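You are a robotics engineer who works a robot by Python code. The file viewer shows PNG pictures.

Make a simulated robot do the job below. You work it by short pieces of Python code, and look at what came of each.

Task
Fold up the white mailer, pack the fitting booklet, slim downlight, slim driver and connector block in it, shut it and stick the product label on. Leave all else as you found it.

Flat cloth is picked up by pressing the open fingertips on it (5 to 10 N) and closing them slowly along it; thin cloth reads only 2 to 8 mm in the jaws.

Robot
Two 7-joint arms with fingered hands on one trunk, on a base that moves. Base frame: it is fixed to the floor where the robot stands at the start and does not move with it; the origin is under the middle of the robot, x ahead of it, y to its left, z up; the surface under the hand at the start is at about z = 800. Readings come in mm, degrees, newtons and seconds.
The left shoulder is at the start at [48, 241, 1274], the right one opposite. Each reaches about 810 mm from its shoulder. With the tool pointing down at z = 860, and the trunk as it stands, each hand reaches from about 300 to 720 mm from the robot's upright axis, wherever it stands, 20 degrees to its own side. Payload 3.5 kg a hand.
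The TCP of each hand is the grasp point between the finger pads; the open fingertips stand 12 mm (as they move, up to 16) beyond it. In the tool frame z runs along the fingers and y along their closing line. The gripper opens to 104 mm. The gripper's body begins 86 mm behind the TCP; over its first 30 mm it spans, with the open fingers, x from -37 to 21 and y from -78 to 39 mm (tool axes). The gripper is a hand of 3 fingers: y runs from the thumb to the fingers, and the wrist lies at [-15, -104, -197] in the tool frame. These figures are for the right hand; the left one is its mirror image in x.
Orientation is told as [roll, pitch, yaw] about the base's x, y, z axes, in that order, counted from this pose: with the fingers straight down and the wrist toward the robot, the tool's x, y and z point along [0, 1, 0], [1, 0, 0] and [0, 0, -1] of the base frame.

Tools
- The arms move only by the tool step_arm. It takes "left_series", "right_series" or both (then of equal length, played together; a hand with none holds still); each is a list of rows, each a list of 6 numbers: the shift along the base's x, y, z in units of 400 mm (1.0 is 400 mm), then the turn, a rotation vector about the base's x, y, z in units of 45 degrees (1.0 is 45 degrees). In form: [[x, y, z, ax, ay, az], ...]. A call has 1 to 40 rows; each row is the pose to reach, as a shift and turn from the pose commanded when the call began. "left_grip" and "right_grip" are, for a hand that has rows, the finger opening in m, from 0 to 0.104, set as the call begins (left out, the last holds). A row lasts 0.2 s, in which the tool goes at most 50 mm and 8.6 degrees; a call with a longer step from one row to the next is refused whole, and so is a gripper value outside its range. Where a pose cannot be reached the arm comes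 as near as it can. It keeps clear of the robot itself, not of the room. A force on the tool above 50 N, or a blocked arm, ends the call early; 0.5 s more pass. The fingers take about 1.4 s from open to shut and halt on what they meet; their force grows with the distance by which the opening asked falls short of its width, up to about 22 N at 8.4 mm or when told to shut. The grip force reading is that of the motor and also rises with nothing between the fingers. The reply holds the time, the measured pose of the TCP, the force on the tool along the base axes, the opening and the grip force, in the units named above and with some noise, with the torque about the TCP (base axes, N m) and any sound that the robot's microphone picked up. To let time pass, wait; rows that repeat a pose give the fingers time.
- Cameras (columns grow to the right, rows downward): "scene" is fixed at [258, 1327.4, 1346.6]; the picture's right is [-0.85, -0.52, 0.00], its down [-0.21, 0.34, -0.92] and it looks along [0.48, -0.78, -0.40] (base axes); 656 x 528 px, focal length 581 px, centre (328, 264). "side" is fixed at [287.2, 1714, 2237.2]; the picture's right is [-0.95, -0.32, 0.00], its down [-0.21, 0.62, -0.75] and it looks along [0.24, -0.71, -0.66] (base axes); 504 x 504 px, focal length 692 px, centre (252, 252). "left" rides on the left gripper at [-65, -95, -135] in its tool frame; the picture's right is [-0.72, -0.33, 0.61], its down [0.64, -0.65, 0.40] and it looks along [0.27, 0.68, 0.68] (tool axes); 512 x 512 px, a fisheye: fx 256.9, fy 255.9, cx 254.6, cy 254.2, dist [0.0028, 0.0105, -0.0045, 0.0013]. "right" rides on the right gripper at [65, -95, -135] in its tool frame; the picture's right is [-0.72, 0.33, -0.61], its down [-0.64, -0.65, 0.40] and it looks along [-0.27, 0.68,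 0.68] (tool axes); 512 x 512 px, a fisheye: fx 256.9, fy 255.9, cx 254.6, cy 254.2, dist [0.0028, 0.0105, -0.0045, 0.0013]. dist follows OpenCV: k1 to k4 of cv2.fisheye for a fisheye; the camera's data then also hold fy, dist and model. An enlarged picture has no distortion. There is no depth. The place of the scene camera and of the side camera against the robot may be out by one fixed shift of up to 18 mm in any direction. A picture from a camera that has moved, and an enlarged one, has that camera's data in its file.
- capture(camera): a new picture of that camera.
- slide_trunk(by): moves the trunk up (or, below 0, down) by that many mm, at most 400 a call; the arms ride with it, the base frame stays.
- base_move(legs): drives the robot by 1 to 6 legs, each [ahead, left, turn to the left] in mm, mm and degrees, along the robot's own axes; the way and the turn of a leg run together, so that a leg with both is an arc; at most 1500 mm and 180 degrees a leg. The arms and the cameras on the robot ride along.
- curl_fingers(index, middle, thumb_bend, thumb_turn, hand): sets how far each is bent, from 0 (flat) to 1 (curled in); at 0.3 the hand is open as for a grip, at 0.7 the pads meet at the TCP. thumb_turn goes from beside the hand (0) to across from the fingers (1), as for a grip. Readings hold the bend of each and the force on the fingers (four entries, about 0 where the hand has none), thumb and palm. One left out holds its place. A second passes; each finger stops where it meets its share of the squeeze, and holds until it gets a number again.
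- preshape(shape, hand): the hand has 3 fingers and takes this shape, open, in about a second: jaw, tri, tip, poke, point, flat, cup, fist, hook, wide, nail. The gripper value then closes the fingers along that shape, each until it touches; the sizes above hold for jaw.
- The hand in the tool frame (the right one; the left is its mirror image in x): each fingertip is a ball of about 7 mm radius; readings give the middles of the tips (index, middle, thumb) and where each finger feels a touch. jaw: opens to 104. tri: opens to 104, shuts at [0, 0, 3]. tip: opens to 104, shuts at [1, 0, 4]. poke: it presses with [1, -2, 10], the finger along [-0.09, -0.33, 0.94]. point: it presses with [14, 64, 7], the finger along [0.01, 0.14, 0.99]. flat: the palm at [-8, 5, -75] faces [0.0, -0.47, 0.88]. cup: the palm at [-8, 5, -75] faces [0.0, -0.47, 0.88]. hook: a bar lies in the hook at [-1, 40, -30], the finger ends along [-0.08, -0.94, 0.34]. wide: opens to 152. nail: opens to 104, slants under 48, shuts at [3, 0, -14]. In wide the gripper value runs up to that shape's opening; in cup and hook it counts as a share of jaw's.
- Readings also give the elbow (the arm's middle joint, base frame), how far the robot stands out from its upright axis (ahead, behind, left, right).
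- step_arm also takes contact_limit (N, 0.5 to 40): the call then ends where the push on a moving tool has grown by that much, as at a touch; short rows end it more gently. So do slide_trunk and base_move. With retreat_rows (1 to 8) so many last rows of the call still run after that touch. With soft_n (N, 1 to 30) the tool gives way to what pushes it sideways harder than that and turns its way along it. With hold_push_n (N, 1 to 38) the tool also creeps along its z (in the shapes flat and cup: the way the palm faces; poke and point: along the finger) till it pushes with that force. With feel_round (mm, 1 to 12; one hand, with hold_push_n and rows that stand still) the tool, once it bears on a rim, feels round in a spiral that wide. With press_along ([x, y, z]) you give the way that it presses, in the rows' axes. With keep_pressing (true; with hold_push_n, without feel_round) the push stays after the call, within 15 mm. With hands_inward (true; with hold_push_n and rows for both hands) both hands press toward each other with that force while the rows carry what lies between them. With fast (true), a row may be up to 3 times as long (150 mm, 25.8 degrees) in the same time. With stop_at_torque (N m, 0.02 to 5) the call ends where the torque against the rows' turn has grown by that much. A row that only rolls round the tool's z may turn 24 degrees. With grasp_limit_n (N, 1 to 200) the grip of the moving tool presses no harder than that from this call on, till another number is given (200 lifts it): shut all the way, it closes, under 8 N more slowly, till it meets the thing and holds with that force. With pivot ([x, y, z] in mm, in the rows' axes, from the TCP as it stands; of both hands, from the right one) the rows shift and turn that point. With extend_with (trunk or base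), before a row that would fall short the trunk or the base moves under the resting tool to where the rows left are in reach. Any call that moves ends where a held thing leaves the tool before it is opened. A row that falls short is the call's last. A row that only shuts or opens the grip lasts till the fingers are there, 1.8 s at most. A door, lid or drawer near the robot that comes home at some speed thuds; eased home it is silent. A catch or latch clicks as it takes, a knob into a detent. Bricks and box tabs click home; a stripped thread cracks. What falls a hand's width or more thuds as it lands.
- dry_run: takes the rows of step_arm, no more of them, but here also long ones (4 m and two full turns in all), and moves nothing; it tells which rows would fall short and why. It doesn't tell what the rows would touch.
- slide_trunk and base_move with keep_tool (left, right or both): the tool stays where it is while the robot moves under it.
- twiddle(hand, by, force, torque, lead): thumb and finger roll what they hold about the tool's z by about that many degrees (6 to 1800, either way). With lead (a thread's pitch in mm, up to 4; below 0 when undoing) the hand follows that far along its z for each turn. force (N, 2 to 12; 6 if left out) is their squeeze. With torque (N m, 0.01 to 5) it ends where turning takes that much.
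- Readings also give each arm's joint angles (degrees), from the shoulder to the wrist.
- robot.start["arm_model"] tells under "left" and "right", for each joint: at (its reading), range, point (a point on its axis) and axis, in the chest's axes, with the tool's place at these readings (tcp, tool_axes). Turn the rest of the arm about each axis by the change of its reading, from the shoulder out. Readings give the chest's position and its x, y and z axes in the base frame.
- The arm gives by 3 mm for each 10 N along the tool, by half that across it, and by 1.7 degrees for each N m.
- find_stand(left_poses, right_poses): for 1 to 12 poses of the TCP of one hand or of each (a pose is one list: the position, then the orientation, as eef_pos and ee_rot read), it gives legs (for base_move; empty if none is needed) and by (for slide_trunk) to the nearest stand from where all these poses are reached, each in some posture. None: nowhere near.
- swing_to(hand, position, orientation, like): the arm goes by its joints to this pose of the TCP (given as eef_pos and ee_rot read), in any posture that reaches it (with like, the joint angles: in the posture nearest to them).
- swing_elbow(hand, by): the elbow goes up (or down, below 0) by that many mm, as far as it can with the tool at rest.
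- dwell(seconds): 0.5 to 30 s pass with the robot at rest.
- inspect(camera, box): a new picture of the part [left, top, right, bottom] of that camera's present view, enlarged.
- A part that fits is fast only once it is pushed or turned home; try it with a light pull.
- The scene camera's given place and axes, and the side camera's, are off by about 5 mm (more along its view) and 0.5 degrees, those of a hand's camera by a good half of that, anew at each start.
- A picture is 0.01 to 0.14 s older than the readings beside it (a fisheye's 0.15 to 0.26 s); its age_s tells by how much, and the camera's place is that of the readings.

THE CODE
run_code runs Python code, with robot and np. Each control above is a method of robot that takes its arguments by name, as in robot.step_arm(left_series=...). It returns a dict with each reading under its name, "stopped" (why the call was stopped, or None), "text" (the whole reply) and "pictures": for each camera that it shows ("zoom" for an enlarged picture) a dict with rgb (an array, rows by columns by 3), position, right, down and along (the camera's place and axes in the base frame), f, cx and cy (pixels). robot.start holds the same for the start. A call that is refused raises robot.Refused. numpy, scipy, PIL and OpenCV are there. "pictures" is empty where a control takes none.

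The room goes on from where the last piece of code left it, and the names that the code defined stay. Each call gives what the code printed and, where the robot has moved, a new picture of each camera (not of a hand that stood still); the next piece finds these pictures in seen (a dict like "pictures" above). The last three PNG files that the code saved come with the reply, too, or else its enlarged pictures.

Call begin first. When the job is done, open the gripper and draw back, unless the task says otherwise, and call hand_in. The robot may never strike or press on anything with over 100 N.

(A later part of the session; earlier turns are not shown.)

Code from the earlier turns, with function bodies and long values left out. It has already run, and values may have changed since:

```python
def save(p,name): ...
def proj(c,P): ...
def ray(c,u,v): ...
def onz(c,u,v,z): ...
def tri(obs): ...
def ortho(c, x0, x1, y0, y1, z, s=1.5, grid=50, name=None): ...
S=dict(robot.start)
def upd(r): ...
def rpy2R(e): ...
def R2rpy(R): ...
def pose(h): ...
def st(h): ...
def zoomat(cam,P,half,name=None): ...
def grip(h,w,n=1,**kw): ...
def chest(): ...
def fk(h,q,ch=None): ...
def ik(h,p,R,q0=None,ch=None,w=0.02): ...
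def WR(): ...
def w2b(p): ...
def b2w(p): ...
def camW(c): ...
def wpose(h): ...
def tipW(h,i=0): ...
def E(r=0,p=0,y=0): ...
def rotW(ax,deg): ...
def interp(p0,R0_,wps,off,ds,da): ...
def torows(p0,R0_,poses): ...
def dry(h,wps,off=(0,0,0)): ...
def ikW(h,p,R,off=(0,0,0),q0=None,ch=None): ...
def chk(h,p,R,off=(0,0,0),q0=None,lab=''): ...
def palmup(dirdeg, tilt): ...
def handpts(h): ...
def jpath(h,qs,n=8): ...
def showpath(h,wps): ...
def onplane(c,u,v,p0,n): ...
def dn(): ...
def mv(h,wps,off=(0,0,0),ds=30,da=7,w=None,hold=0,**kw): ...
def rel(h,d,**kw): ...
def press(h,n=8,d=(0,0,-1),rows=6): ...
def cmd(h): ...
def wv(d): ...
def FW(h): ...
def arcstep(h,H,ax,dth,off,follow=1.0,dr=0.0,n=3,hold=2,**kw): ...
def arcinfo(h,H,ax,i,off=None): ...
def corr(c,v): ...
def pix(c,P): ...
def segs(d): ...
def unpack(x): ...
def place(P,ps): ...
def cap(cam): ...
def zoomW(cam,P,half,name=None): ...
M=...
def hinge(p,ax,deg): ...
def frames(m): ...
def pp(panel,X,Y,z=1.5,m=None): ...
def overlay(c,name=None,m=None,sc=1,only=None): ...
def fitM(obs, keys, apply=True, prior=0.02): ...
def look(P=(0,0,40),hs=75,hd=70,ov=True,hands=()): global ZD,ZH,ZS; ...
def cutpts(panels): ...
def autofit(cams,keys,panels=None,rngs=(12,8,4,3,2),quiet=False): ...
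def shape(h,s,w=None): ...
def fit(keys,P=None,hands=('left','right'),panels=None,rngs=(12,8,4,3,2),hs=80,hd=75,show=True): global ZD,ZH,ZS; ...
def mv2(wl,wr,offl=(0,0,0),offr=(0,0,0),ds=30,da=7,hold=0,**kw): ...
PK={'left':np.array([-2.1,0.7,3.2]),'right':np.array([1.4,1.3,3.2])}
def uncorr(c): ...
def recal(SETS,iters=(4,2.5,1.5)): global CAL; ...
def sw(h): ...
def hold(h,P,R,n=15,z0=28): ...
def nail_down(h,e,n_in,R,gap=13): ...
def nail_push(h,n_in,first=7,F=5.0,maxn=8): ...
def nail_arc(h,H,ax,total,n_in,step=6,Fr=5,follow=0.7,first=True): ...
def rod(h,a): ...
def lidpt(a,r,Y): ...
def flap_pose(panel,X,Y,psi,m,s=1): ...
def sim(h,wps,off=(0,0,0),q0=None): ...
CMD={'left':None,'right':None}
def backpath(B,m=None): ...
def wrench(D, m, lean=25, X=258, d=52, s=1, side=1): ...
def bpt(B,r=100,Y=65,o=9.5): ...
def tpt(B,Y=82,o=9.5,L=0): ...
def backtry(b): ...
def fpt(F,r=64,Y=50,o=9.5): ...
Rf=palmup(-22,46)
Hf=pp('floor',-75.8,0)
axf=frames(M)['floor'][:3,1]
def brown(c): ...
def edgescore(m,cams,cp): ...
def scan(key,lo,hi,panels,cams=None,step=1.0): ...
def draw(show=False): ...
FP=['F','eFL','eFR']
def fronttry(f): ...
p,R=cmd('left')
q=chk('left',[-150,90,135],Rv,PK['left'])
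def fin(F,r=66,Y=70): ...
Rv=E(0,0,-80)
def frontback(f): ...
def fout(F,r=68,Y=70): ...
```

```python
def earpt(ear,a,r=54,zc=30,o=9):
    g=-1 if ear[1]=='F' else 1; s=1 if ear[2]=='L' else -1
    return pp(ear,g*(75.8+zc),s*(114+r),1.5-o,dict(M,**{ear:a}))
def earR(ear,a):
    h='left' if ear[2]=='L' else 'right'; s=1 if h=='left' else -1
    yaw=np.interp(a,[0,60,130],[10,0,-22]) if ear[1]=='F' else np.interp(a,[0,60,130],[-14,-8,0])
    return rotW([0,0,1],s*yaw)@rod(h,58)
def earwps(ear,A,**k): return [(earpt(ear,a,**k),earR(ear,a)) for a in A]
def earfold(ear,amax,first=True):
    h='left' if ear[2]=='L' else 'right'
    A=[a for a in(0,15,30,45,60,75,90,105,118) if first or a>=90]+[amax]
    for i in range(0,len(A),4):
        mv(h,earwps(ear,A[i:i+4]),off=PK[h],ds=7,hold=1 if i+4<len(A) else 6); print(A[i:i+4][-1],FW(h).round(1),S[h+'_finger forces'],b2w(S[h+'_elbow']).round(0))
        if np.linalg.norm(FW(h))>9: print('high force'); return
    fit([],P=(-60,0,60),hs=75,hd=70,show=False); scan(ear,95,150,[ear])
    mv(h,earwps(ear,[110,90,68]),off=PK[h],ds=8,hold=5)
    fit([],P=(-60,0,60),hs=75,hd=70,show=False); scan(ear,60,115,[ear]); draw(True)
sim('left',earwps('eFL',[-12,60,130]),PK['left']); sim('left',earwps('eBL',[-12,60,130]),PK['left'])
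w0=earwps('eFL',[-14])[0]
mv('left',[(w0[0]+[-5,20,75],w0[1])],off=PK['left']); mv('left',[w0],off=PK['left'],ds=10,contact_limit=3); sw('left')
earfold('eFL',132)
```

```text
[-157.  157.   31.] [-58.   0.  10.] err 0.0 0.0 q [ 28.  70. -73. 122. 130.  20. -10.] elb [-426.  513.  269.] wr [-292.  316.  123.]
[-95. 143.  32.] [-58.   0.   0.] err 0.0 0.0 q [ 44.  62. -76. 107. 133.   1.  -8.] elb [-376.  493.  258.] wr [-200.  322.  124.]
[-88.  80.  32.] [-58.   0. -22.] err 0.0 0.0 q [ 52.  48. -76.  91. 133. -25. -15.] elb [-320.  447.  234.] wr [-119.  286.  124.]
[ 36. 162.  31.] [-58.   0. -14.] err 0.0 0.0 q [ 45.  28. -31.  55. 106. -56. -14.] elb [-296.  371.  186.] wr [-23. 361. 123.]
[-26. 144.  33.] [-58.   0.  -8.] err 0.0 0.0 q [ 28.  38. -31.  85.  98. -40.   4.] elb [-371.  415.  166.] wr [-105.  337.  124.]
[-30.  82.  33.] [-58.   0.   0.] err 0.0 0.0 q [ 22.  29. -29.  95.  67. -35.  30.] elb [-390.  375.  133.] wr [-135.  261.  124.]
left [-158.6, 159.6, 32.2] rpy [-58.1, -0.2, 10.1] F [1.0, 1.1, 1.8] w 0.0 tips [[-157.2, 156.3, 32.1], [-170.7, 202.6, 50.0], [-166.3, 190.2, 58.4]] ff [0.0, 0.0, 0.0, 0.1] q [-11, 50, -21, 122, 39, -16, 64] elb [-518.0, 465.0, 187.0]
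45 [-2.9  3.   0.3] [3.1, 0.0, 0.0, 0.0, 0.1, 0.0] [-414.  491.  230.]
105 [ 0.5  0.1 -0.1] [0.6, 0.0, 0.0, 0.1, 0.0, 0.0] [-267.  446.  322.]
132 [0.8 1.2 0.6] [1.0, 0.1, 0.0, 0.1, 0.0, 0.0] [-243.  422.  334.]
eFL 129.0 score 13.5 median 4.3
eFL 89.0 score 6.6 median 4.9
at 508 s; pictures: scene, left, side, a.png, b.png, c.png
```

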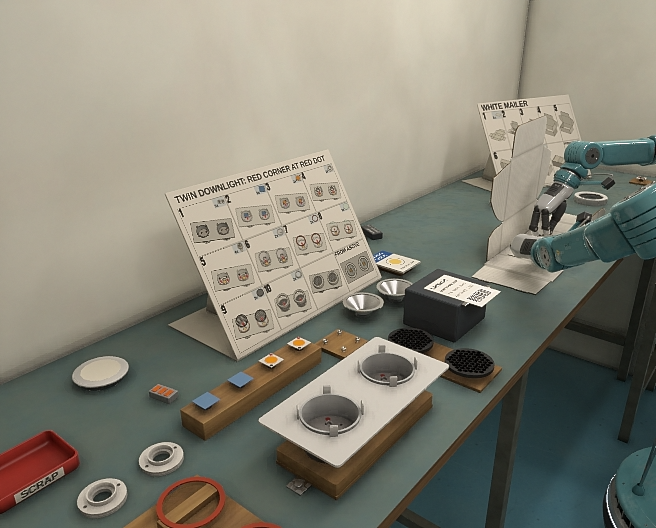

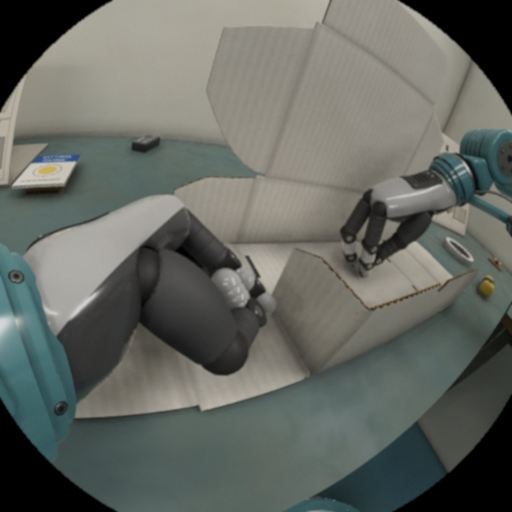

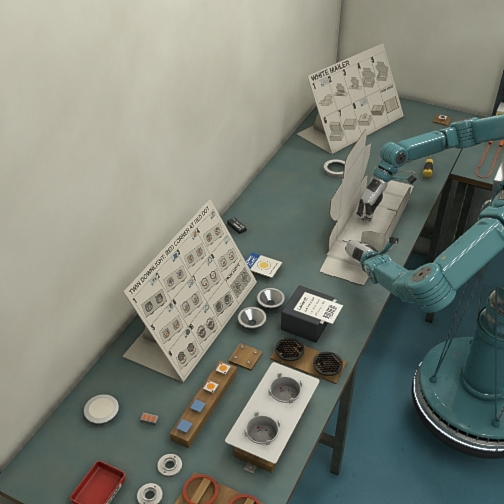

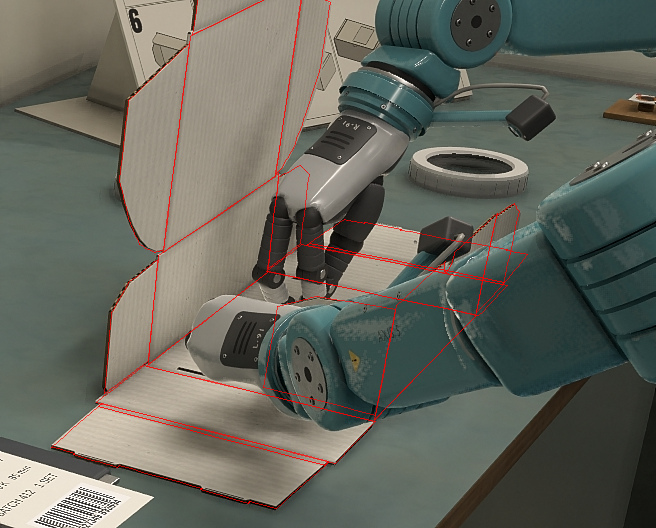

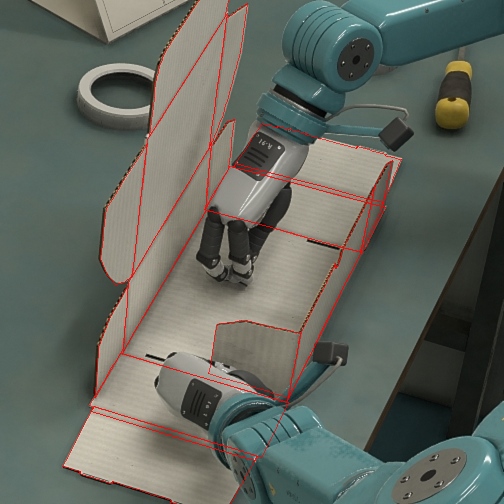

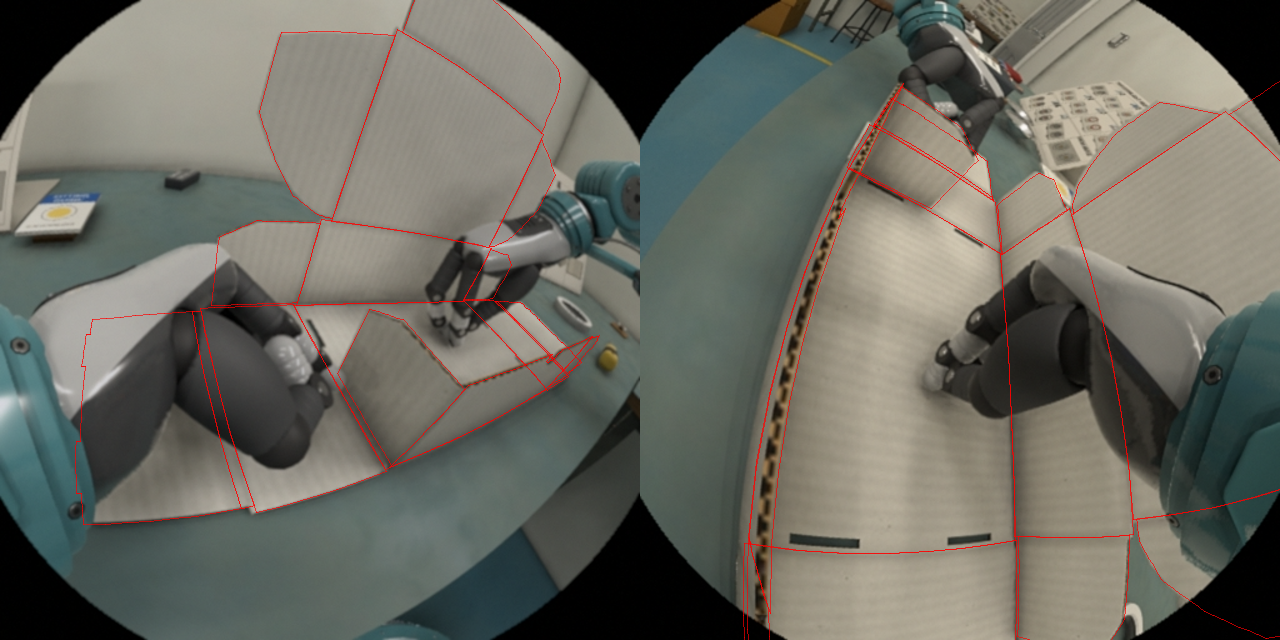

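```python
def earapproach_back(ear):
    h='left' if ear[2]=='L' else 'right'; s=1 if h=='left' else -1
    w0=earwps(ear,[-14])[0]; p=tipW(h)
    mv(h,[([p[0]-5,s*200+M['y'],95],None),([w0[0][0]+3,s*205+M['y'],95],w0[1])],off=PK[h]); sw(h)
    mv(h,[([w0[0][0]+3,s*190+M['y'],50],None),w0],off=PK[h],ds=8,contact_limit=3); sw(h)
earapproach_back('eBL')
earfold('eBL',132)
```

```text
left [39.0, 204.6, 95.7] rpy [-58.2, 0.2, -14.1] F [-0.1, -1.1, -0.7] w 0.0 tips [[38.4, 200.5, 96.7], [45.8, 248.9, 113.4], [44.8, 235.7, 121.9]] ff [0.1, 0.0, 0.0, 0.0] q [91, 43, -124, 62, 17, 42, 133] elb [-242.0, 429.0, 345.0]
left [36.7, 165.2, 29.3] rpy [-58.2, 0.1, -13.8] F [0.9, 0.8, -0.3] w 0.0 tips [[36.1, 161.1, 30.3], [43.1, 209.5, 47.0], [42.2, 196.3, 55.5]] ff [0.1, 0.1, 0.1, 0.0] q [80, 36, -119, 53, 20, 41, 126] elb [-235.0, 393.0, 295.0]
45 [ 1.1 -0.1 -0.2] [1.7, 0.0, 0.1, 0.1, 0.1, 0.0] [-276.  450.  305.]
105 [0.7 1.7 0.1] [0.7, 0.0, 0.1, 0.0, 0.0, 0.0] [-308.  455.  262.]
132 [-1.2  0.6  0.4] [0.9, 0.1, 0.1, 0.1, 0.2, 0.0] [-314.  443.  237.]
eBL 99.0 score 12.6 median 8.0
eBL 66.0 score 4.8 median 3.4
at 525 s; pictures: scene, left, side, a.png, b.png, c.png
```

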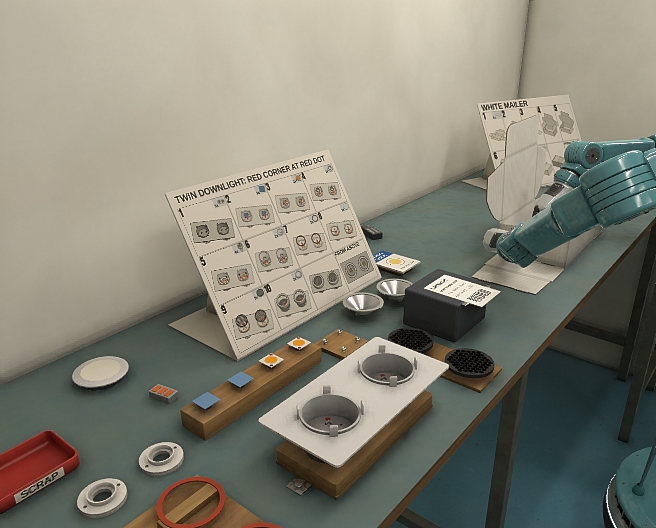

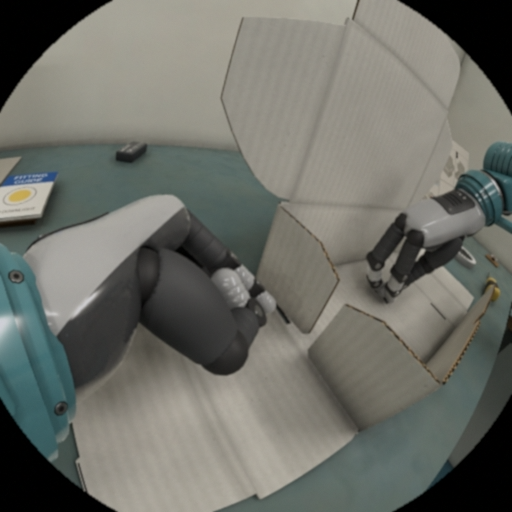

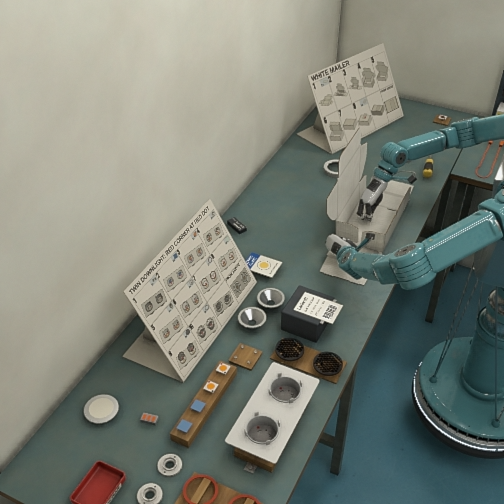

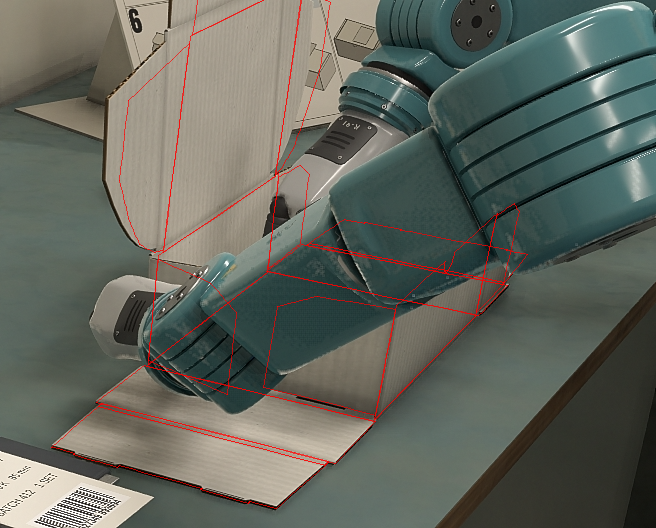

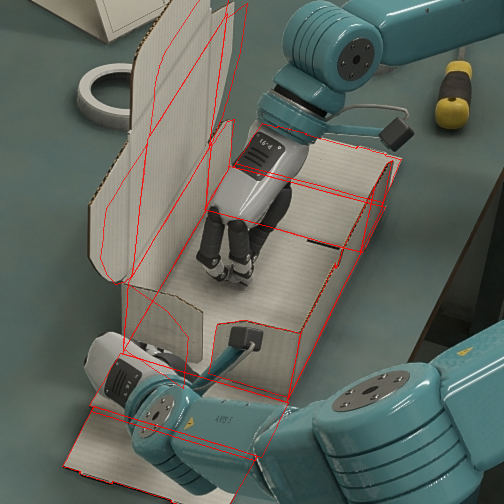

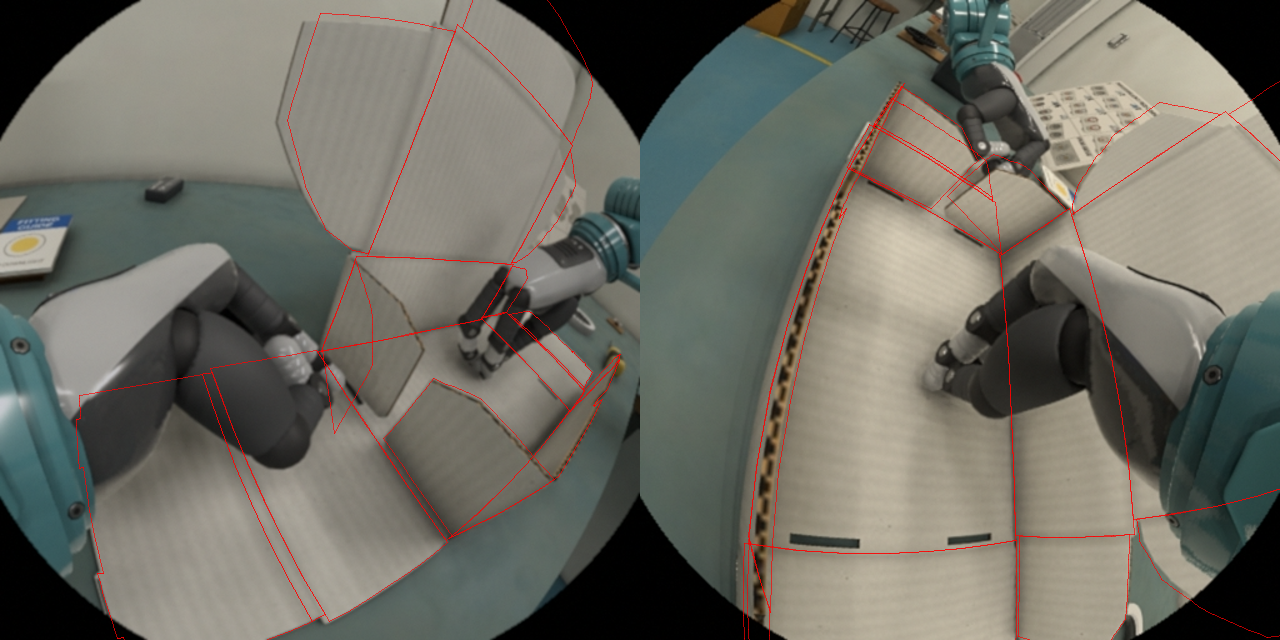

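```python
M['eBL']=95
autofit([ZS,ZD]+list(ZH.values()),['B','L'],['T','DL','DR','eBR']); scan('eBL',70,120,['eBL'])
p=tipW('left'); mv('left',[(p+[0,50,30],None),([-70,215,150],None)],off=PK['left']); sw('left')
def swing(h,p,R,like=None):
    kw={} if like is None else {'like':[float(v) for v in like]}
    r=upd(robot.swing_to(hand=h,position=[float(v) for v in w2b(p)],orientation=[float(v) for v in R2rpy(WR()@R)],**kw)); CMD[h]=None
    if r['stopped']: print('STOP',r['stopped'])
    sw(h); return r
sim('left',jpath('left',[[40,35,-40,120,50,-80,10]],5))
rel('right',[0,0,110]); sw('right')
```

```text
{'B': 84.7, 'L': 0.9} [41, 86, 31, 20] med 0.38
eBL 88.0 score 6.6 median 3.0
left [-70.8, 220.0, 148.8] rpy [-57.7, -0.1, -7.2] F [0.3, -0.2, 0.2] w 0.0 tips [[-71.3, 217.1, 148.7], [-69.6, 264.6, 166.9], [-69.0, 251.4, 175.2]] ff [0.0, 0.1, 0.0, 0.0] q [108, 71, -132, 106, 11, 19, 132] elb [-359.0, 522.0, 391.0]
[-28. 168. 142.] [-43. -14. -10.] err 0.0 0.0 q [  95.   64. -115.  109.    2.   -1.  124.] elb [-324.  500.  371.] wr [-135.  334.  248.]
[-12. 124. 131.] [-28. -19. -15.] err 0.0 0.0 q [  99.   53. -119.  112.    1.  -18.  118.] elb [-280.  468.  381.] wr [-132.  267.  255.]
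[-23.  96. 118.] [-15. -17. -23.] err 0.0 0.0 q [ 108.   43. -128.  114.    9.  -28.  110.] elb [-244.  430.  414.] wr [-140.  217.  266.]
[-58.  91. 103.] [ -6.  -9. -33.] err 0.0 0.0 q [ 118.   33. -139.  117.   19.  -27.  104.] elb [-227.  391.  462.] wr [-149.  193.  280.]
[-110.  108.   89.] [ -4.   2. -46.] err 0.0 0.0 q [ 124.   30. -146.  120.   38.  -18.   81.] elb [-229.  380.  489.] wr [-158.  199.  288.]
right [-44.6, -27.7, 110.3] rpy [-0.2, 0.2, 67.8] F [0.4, 0.3, -0.4] w 0.0 tips [[-51.8, -28.8, 108.4], [-32.7, -27.1, 107.0], [-41.4, -25.6, 110.6]] ff [0.0, 0.0, 0.1, 0.1] q [68, 27, -64, 96, 69, -66, -8] elb [-227.0, -357.0, 260.0]
at 528 s; pictures: scene, right, left, side
```

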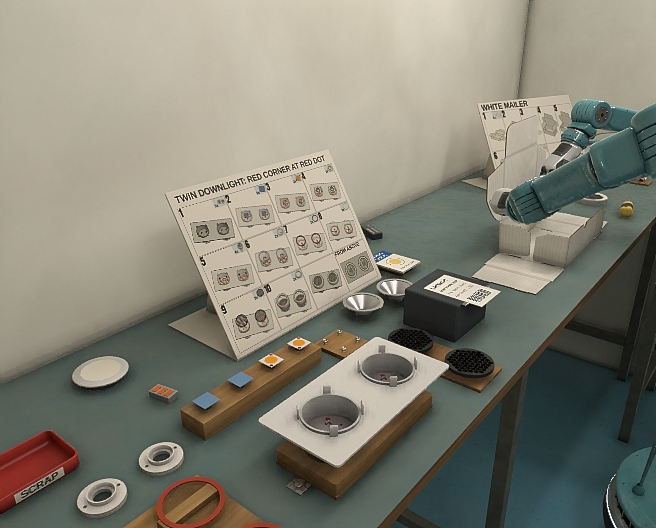

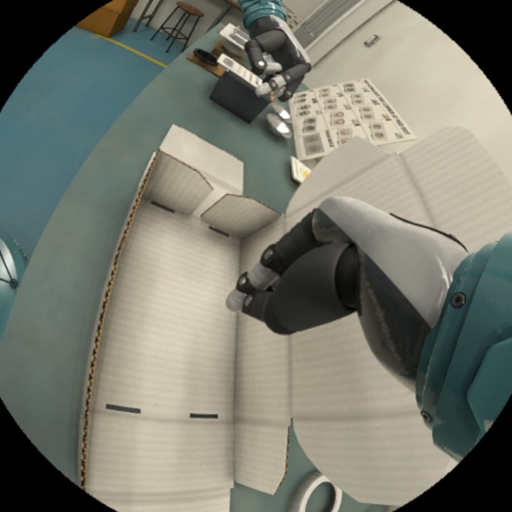

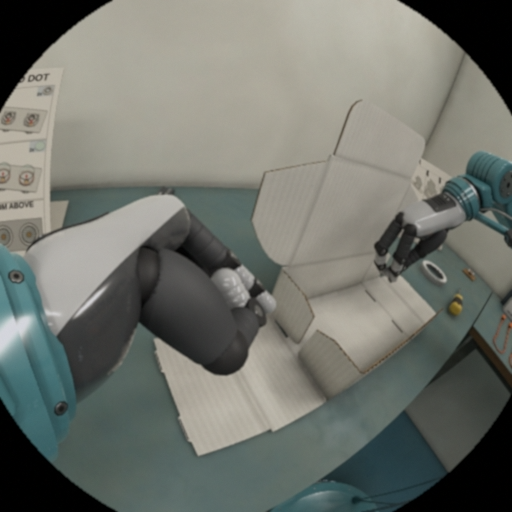

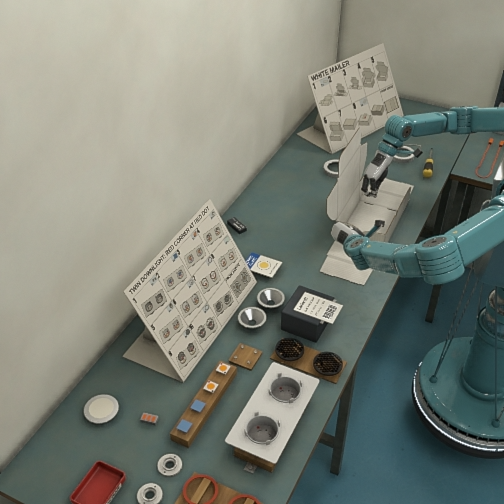

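```python
mv('right',[([-110,-200,140],E(0,0,40))]); shape('right','poke')
mv('left',[([-110,250,190],rotW([0,0,1],-20)@rod('left',35))]); sw('left')
Rt=E(0,0,-55); q=chk('left',[-100,220,170],Rt,q0=[45,40,-40,120,60,-80,0])
showpath('left',jpath('left',[q],5))
swing('left',[-100,220,170],Rt,q)
shape('left','jaw',0)
```

```text
>> left hand out of reach, approached as far as the arm can: row 4 (row 4: joint 3, 7 at its end (1 is at the shoulder); short by 18.0 mm and 7.0 degrees)
left [-97.0, 241.1, 180.3] rpy [-41.0, -0.3, -16.8] F [0.1, -0.3, 0.8] w 0.0 tips [[-97.9, 238.4, 179.3], [-90.5, 278.1, 210.4], [-92.7, 263.2, 214.6]] ff [0.1, 0.1, 0.0, 0.0] q [136, 74, -148, 114, -38, 24, 172] elb [-386.0, 528.0, 428.0]
 left err 0.0 0.0 q [ 44.  53. -26. 120.  77. -80.  -9.] elbow [-345.  475.  251.] wrist [-148.  314.  367.]
[-22. 185. 249.] [-35. -28. -18.] cam [-160.  255.  336.] wrist [-139.  354.  336.]
[ 32. 173. 279.] [-23. -39. -15.] cam [-133.  208.  334.] wrist [-131.  309.  348.]
[ 42. 187. 255.] [ -8. -33. -17.] cam [-122.  188.  322.] wrist [-131.  282.  360.]
[ -8. 203. 203.] [  2. -15. -29.] cam [-152.  203.  307.] wrist [-136.  283.  368.]
[-100.  220.  170.] [  0.   0. -55.] cam [-208.  261.  305.] wrist [-147.  314.  367.]
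left [-100.7, 220.9, 170.3] rpy [0.1, -0.2, -54.8] F [1.1, -1.1, -0.2] w 0.0 tips [[-102.0, 220.2, 167.7], [-96.5, 229.4, 217.5], [-106.6, 219.5, 210.9]] ff [0.0, 0.1, 0.2, 0.0] q [45, 54, -27, 121, 77, -79, -8] elb [-348.0, 477.0, 252.0]
at 543 s; pictures: scene, right, left, side
```

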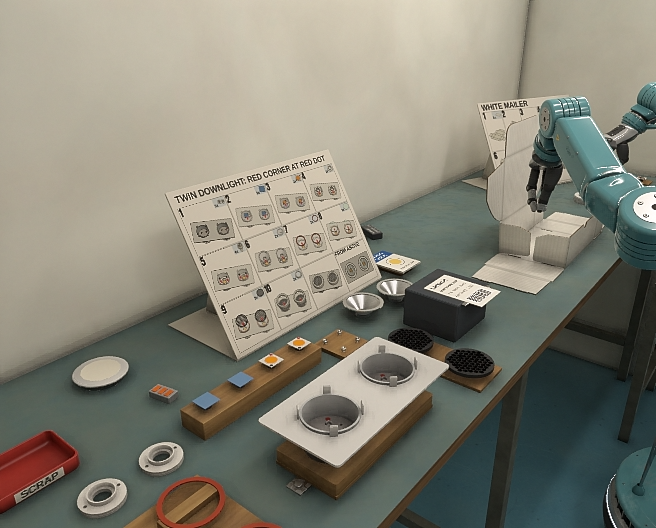

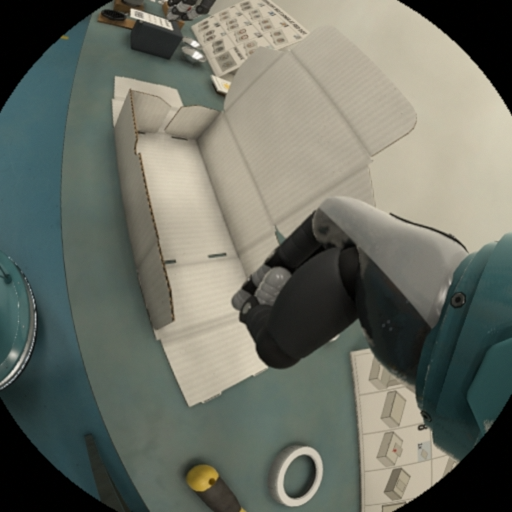

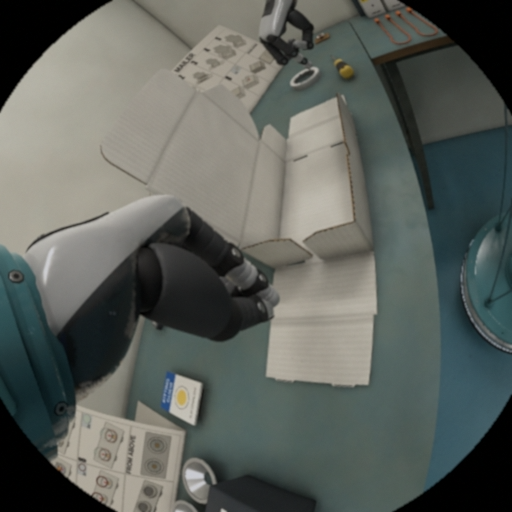

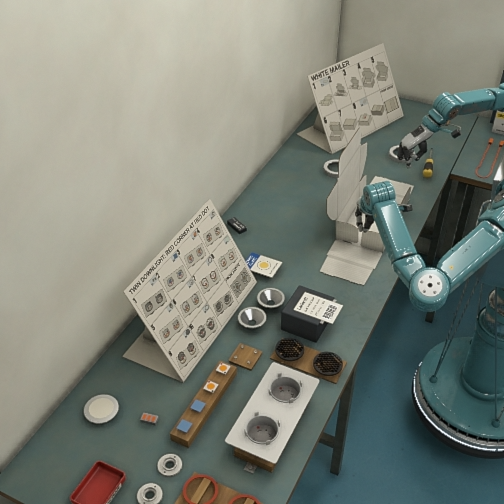

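```python
t=pp('floor',0,20)
mv('left',[([t[0],t[1],140],E(0,0,-65))]); hold('left',t,E(0,0,-65),15,z0=26)
fit(['x','y','yaw'],P=(-60,0,60),hs=75,hd=70,show=False,panels=['SL','bL','SR','bR'])
autofit([ZS,ZD]+list(ZH.values()),['B','L'],['T','DL','DR','eBR']); scan('F',75,100,['F','eFR'],step=.5); draw()
def earR(ear,a):
    h='left' if ear[2]=='L' else 'right'; s=1 if h=='left' else -1
    yaw=np.interp(a,[0,60,130],[-4,-10,-24]) if ear[1]=='F' else np.interp(a,[0,60,130],[-14,-8,-4])
    return rotW([0,0,1],s*yaw)@rod(h,46 if ear[1]=='F' else 54)
sim('right',earwps('eFR',[-12,60,130],r=58),PK['right']); sim('right',earwps('eBR',[-12,60,130]),PK['right'])
```

```text
STOP: stopped in row 6 (left hand): the force on the tool changed by as much as was asked; the commanded pose now li
left [-53.0, 14.8, 13.9] rpy [-0.1, -1.2, -64.8] F [0.5, 0.6, 14.9] w 0.0 tips [[-57.9, 11.6, 10.7], [-43.2, 17.6, 11.1], [-53.3, 18.4, 12.7]] ff [0.0, 0.0, 0.0, 0.0] q [48, 20, -53, 91, 53, -64, -16] elb [-279.0, 319.0, 177.0]
{'x': -57.8, 'y': -4.6, 'yaw': 1.2} [53, 71, 31, 60] med 0.3
{'B': 84.1, 'L': 1.6} [29, 87, 17, 16] med 0.4
F 89.5 score 31.9 median 3.1
[-151. -176.   31.] [46.  0.  4.] err 0.0 0.0 q [ 11.  66. -39. 120.  58. -19.  51.] elb [-448. -508.  250.] wr [-246. -338.  159.]
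[ -85. -156.   32.] [46.  0. 10.] err 0.0 0.0 q [ 26.  54. -41. 105.  80. -31.  25.] elb [-397. -471.  211.] wr [-162. -328.  159.]
[-82. -89.  32.] [46.  0. 24.] err 0.0 0.0 q [ 36.  42. -46.  96.  86. -43.  12.] elb [-349. -426.  187.] wr [-115. -274.  159.]
[  44. -167.   29.] [54.  0. 14.] err 0.0 0.0 q [ 46.  28. -30.  55. 100. -56. -12.] elb [-291. -370.  189.] wr [ -17. -360.  134.]
[ -18. -153.   36.] [54.  0.  8.] err 0.0 0.0 q [ 29.  38. -29.  86.  91. -43.   9.] elb [-366. -415.  168.] wr [ -99. -338.  140.]
[-24. -90.  36.] [54.  0.  4.] err 0.0 0.0 q [ 26.  32. -31.  94.  69. -39.  28.] elb [-372. -385.  145.] wr [-117. -269.  141.]
at 550 s; pictures: scene, left, side, a.png, b.png
```

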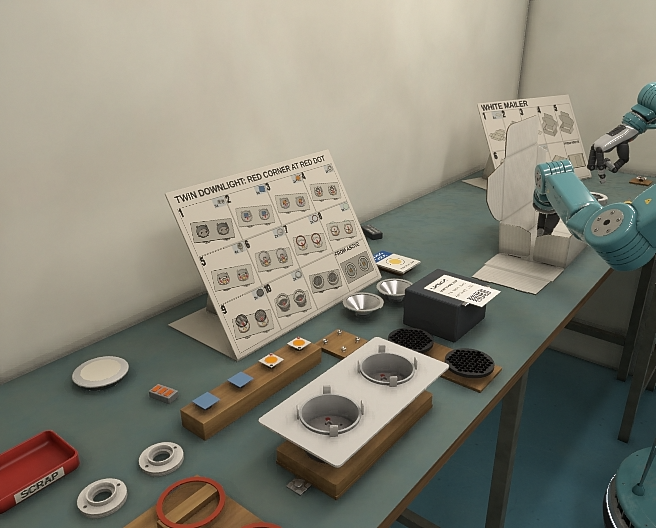

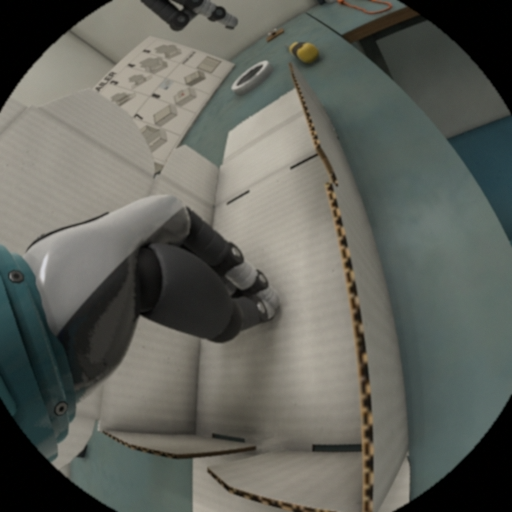

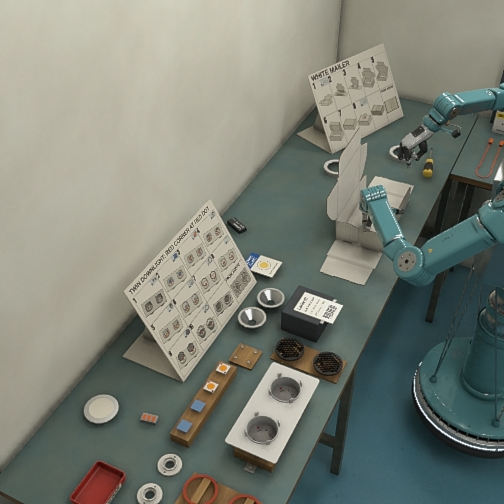

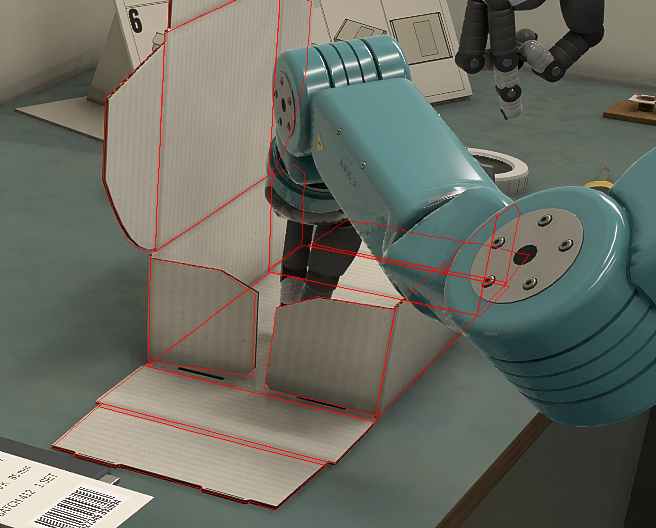

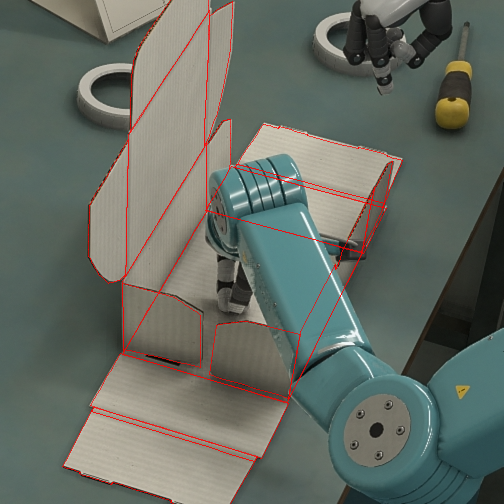

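```python
def earpt(ear,a,r=56,zc=30,o=9):
    g=-1 if ear[1]=='F' else 1; s=1 if ear[2]=='L' else -1
    return pp(ear,g*(75.8+zc),s*(114+r),1.5-o,dict(M,**{ear:a}))
w0=earwps('eFR',[-14])[0]
mv('right',[(w0[0]+[-5,-22,85],w0[1])],off=PK['right']); mv('right',[w0],off=PK['right'],ds=10,contact_limit=3); sw('right')
earfold('eFR',133)
```

```text
right [-155.2, -176.2, 31.5] rpy [46.2, 0.1, 4.1] F [0.1, 0.4, -0.4] w 0.0 tips [[-154.7, -173.0, 31.0], [-157.0, -216.4, 57.3], [-156.1, -200.9, 63.9]] ff [0.1, 0.0, 0.0, 0.0] q [21, 70, -53, 120, 46, -14, 66] elb [-428.0, -515.0, 268.0]
45 [-1.2 -0.2 -0.3] [1.0, 0.0, 0.0, 0.0, 0.0, 0.1] [-367. -502.  277.]
105 [-0.1 -1.3  0. ] [0.9, 0.1, 0.0, 0.1, 0.1, 0.1] [-330. -465.  251.]
133 [1.  0.9 0.4] [1.2, 0.0, 0.0, 0.0, 0.0, 0.0] [-317. -450.  245.]
eFR 134.0 score 13.1 median 5.5
eFR 66.0 score 4.8 median 3.0
at 569 s; pictures: scene, right, side, a.png, b.png, c.png
```

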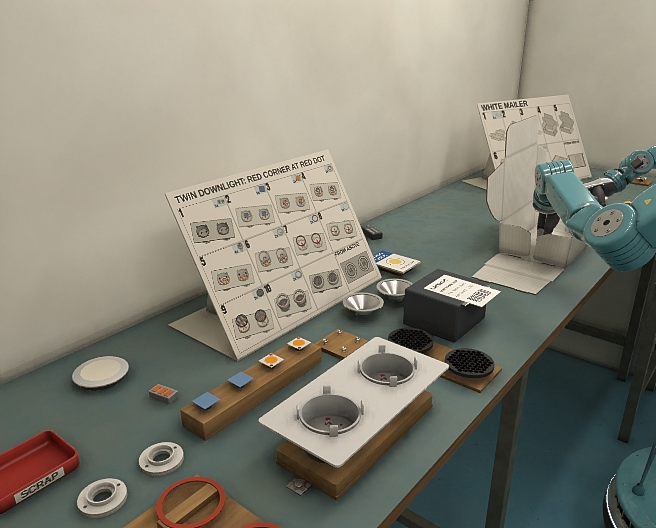

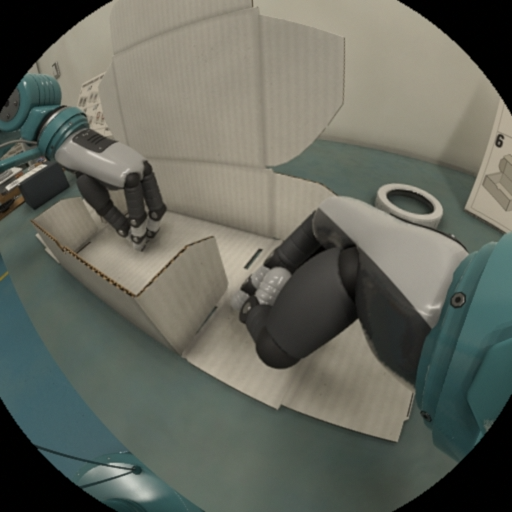

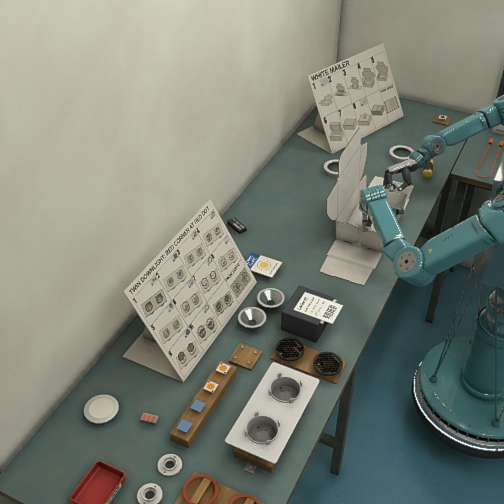

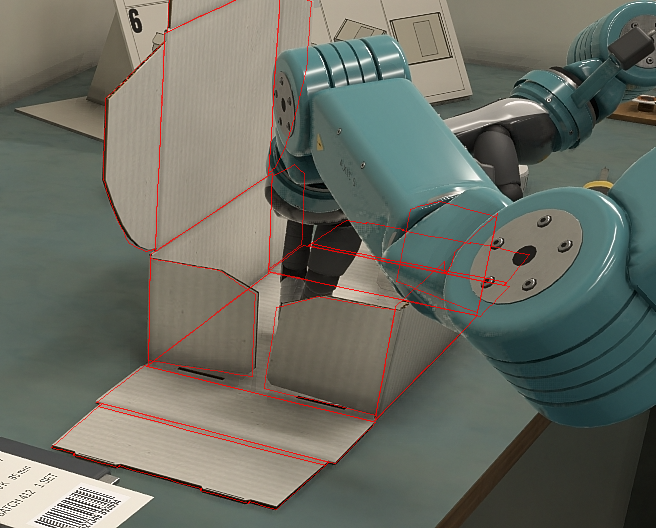

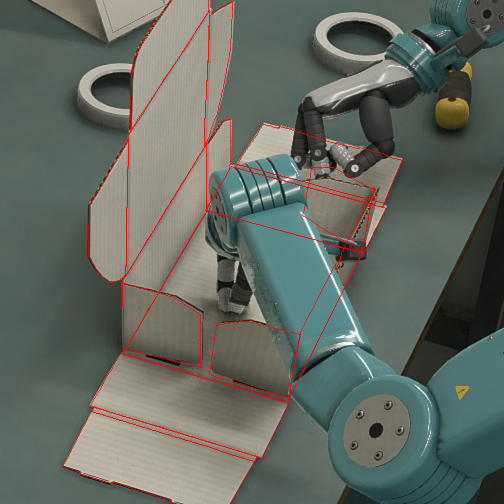

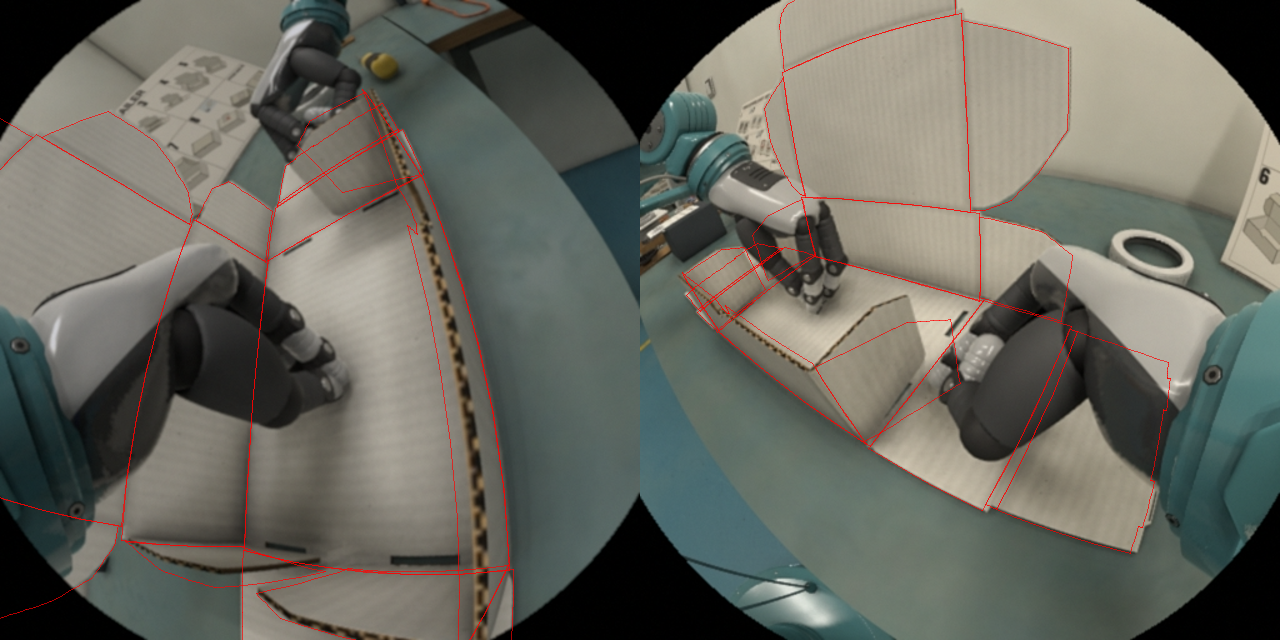

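```python
earapproach_back('eBR')
earfold('eBR',129)
p=tipW('right'); mv('right',[(p+[0,-45,30],None),([-70,-210,110],rotW([0,0,1],25)@rod('right',25))],off=PK['right']); sw('right')
def desc(keys,cams=None,span=10,rounds=2):
    cams=cams or [ZS,ZD]+list(ZH.values())
    dep={'F':['F','eFL','eFR'],'B':['eBL','eBR'],'L':['T','DL','DR'],'SL':['SL','bL'],'SR':['SR','bR'],'aL':['bL'],'aR':['bR']}
    for r in range(rounds):
        for k in keys:
            cp=cutpts(dep.get(k,[k])); A=M[k]+np.arange(-span,span+.01,0.5)/(r+1)
            M[k]=float(A[np.argmax([edgescore(dict(M,**{k:a}),cams,cp) for a in A])])
    print({k:round(M[k],1) for k in keys})
M.update(eFR=95,eBR=92,F=86)
fit([],P=(-60,0,60),hs=65,hd=60,show=False); desc(['F','eFL','eFR','B','eBL','eBR']); draw(True)
```

```text
right [49.2, -212.4, 93.4] rpy [54.1, 0.1, 13.9] F [0.2, 0.7, 0.4] w 0.0 tips [[48.0, -208.1, 93.5], [55.1, -255.4, 113.4], [53.6, -241.1, 122.1]] ff [0.1, 0.0, 0.0, 0.0] q [60, 44, -57, 61, 126, -50, -12] elb [-281.0, -431.0, 257.0]
right [46.4, -173.2, 30.2] rpy [54.1, 0.1, 13.8] F [0.2, -2.7, 1.0] w 0.0 tips [[45.1, -168.9, 30.3], [52.2, -216.3, 50.2], [50.7, -201.9, 58.9]] ff [0.0, 0.1, 2.1, 0.0] q [56, 36, -58, 55, 127, -45, -18] elb [-278.0, -397.0, 223.0]
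45 [ 1.3 -0.3 -0.2] [1.0, 0.1, 0.0, 0.0, 0.0, 0.0] [-327. -454.  229.]
105 [-0.5 -0.6 -0.2] [0.7, 0.1, 0.0, 0.1, 0.0, 0.1] [-308. -459.  265.]
129 [-0.5 -0.5 -0.1] [0.5, 0.0, 0.0, 0.0, 0.1, 0.0] [-263. -440.  310.]
eBR 122.0 score 18.5 median 12.6
eBR 60.0 score 11.1 median 7.2
right [-69.1, -214.2, 112.7] rpy [24.9, 0.2, 25.0] F [0.4, 0.1, -0.2] w 0.0 tips [[-70.7, -209.9, 111.8], [-61.5, -241.4, 151.2], [-66.7, -225.4, 151.8]] ff [0.0, 0.0, 0.0, 0.0] q [65, 66, -69, 109, 88, -43, 18] elb [-346.0, -508.0, 316.0]
{'F': 86.5, 'eFL': 92.5, 'eFR': 91.0, 'B': 91.6, 'eBL': 94.2, 'eBR': 94.5}
at 589 s; pictures: scene, right, side, a.png, b.png, c.png
```

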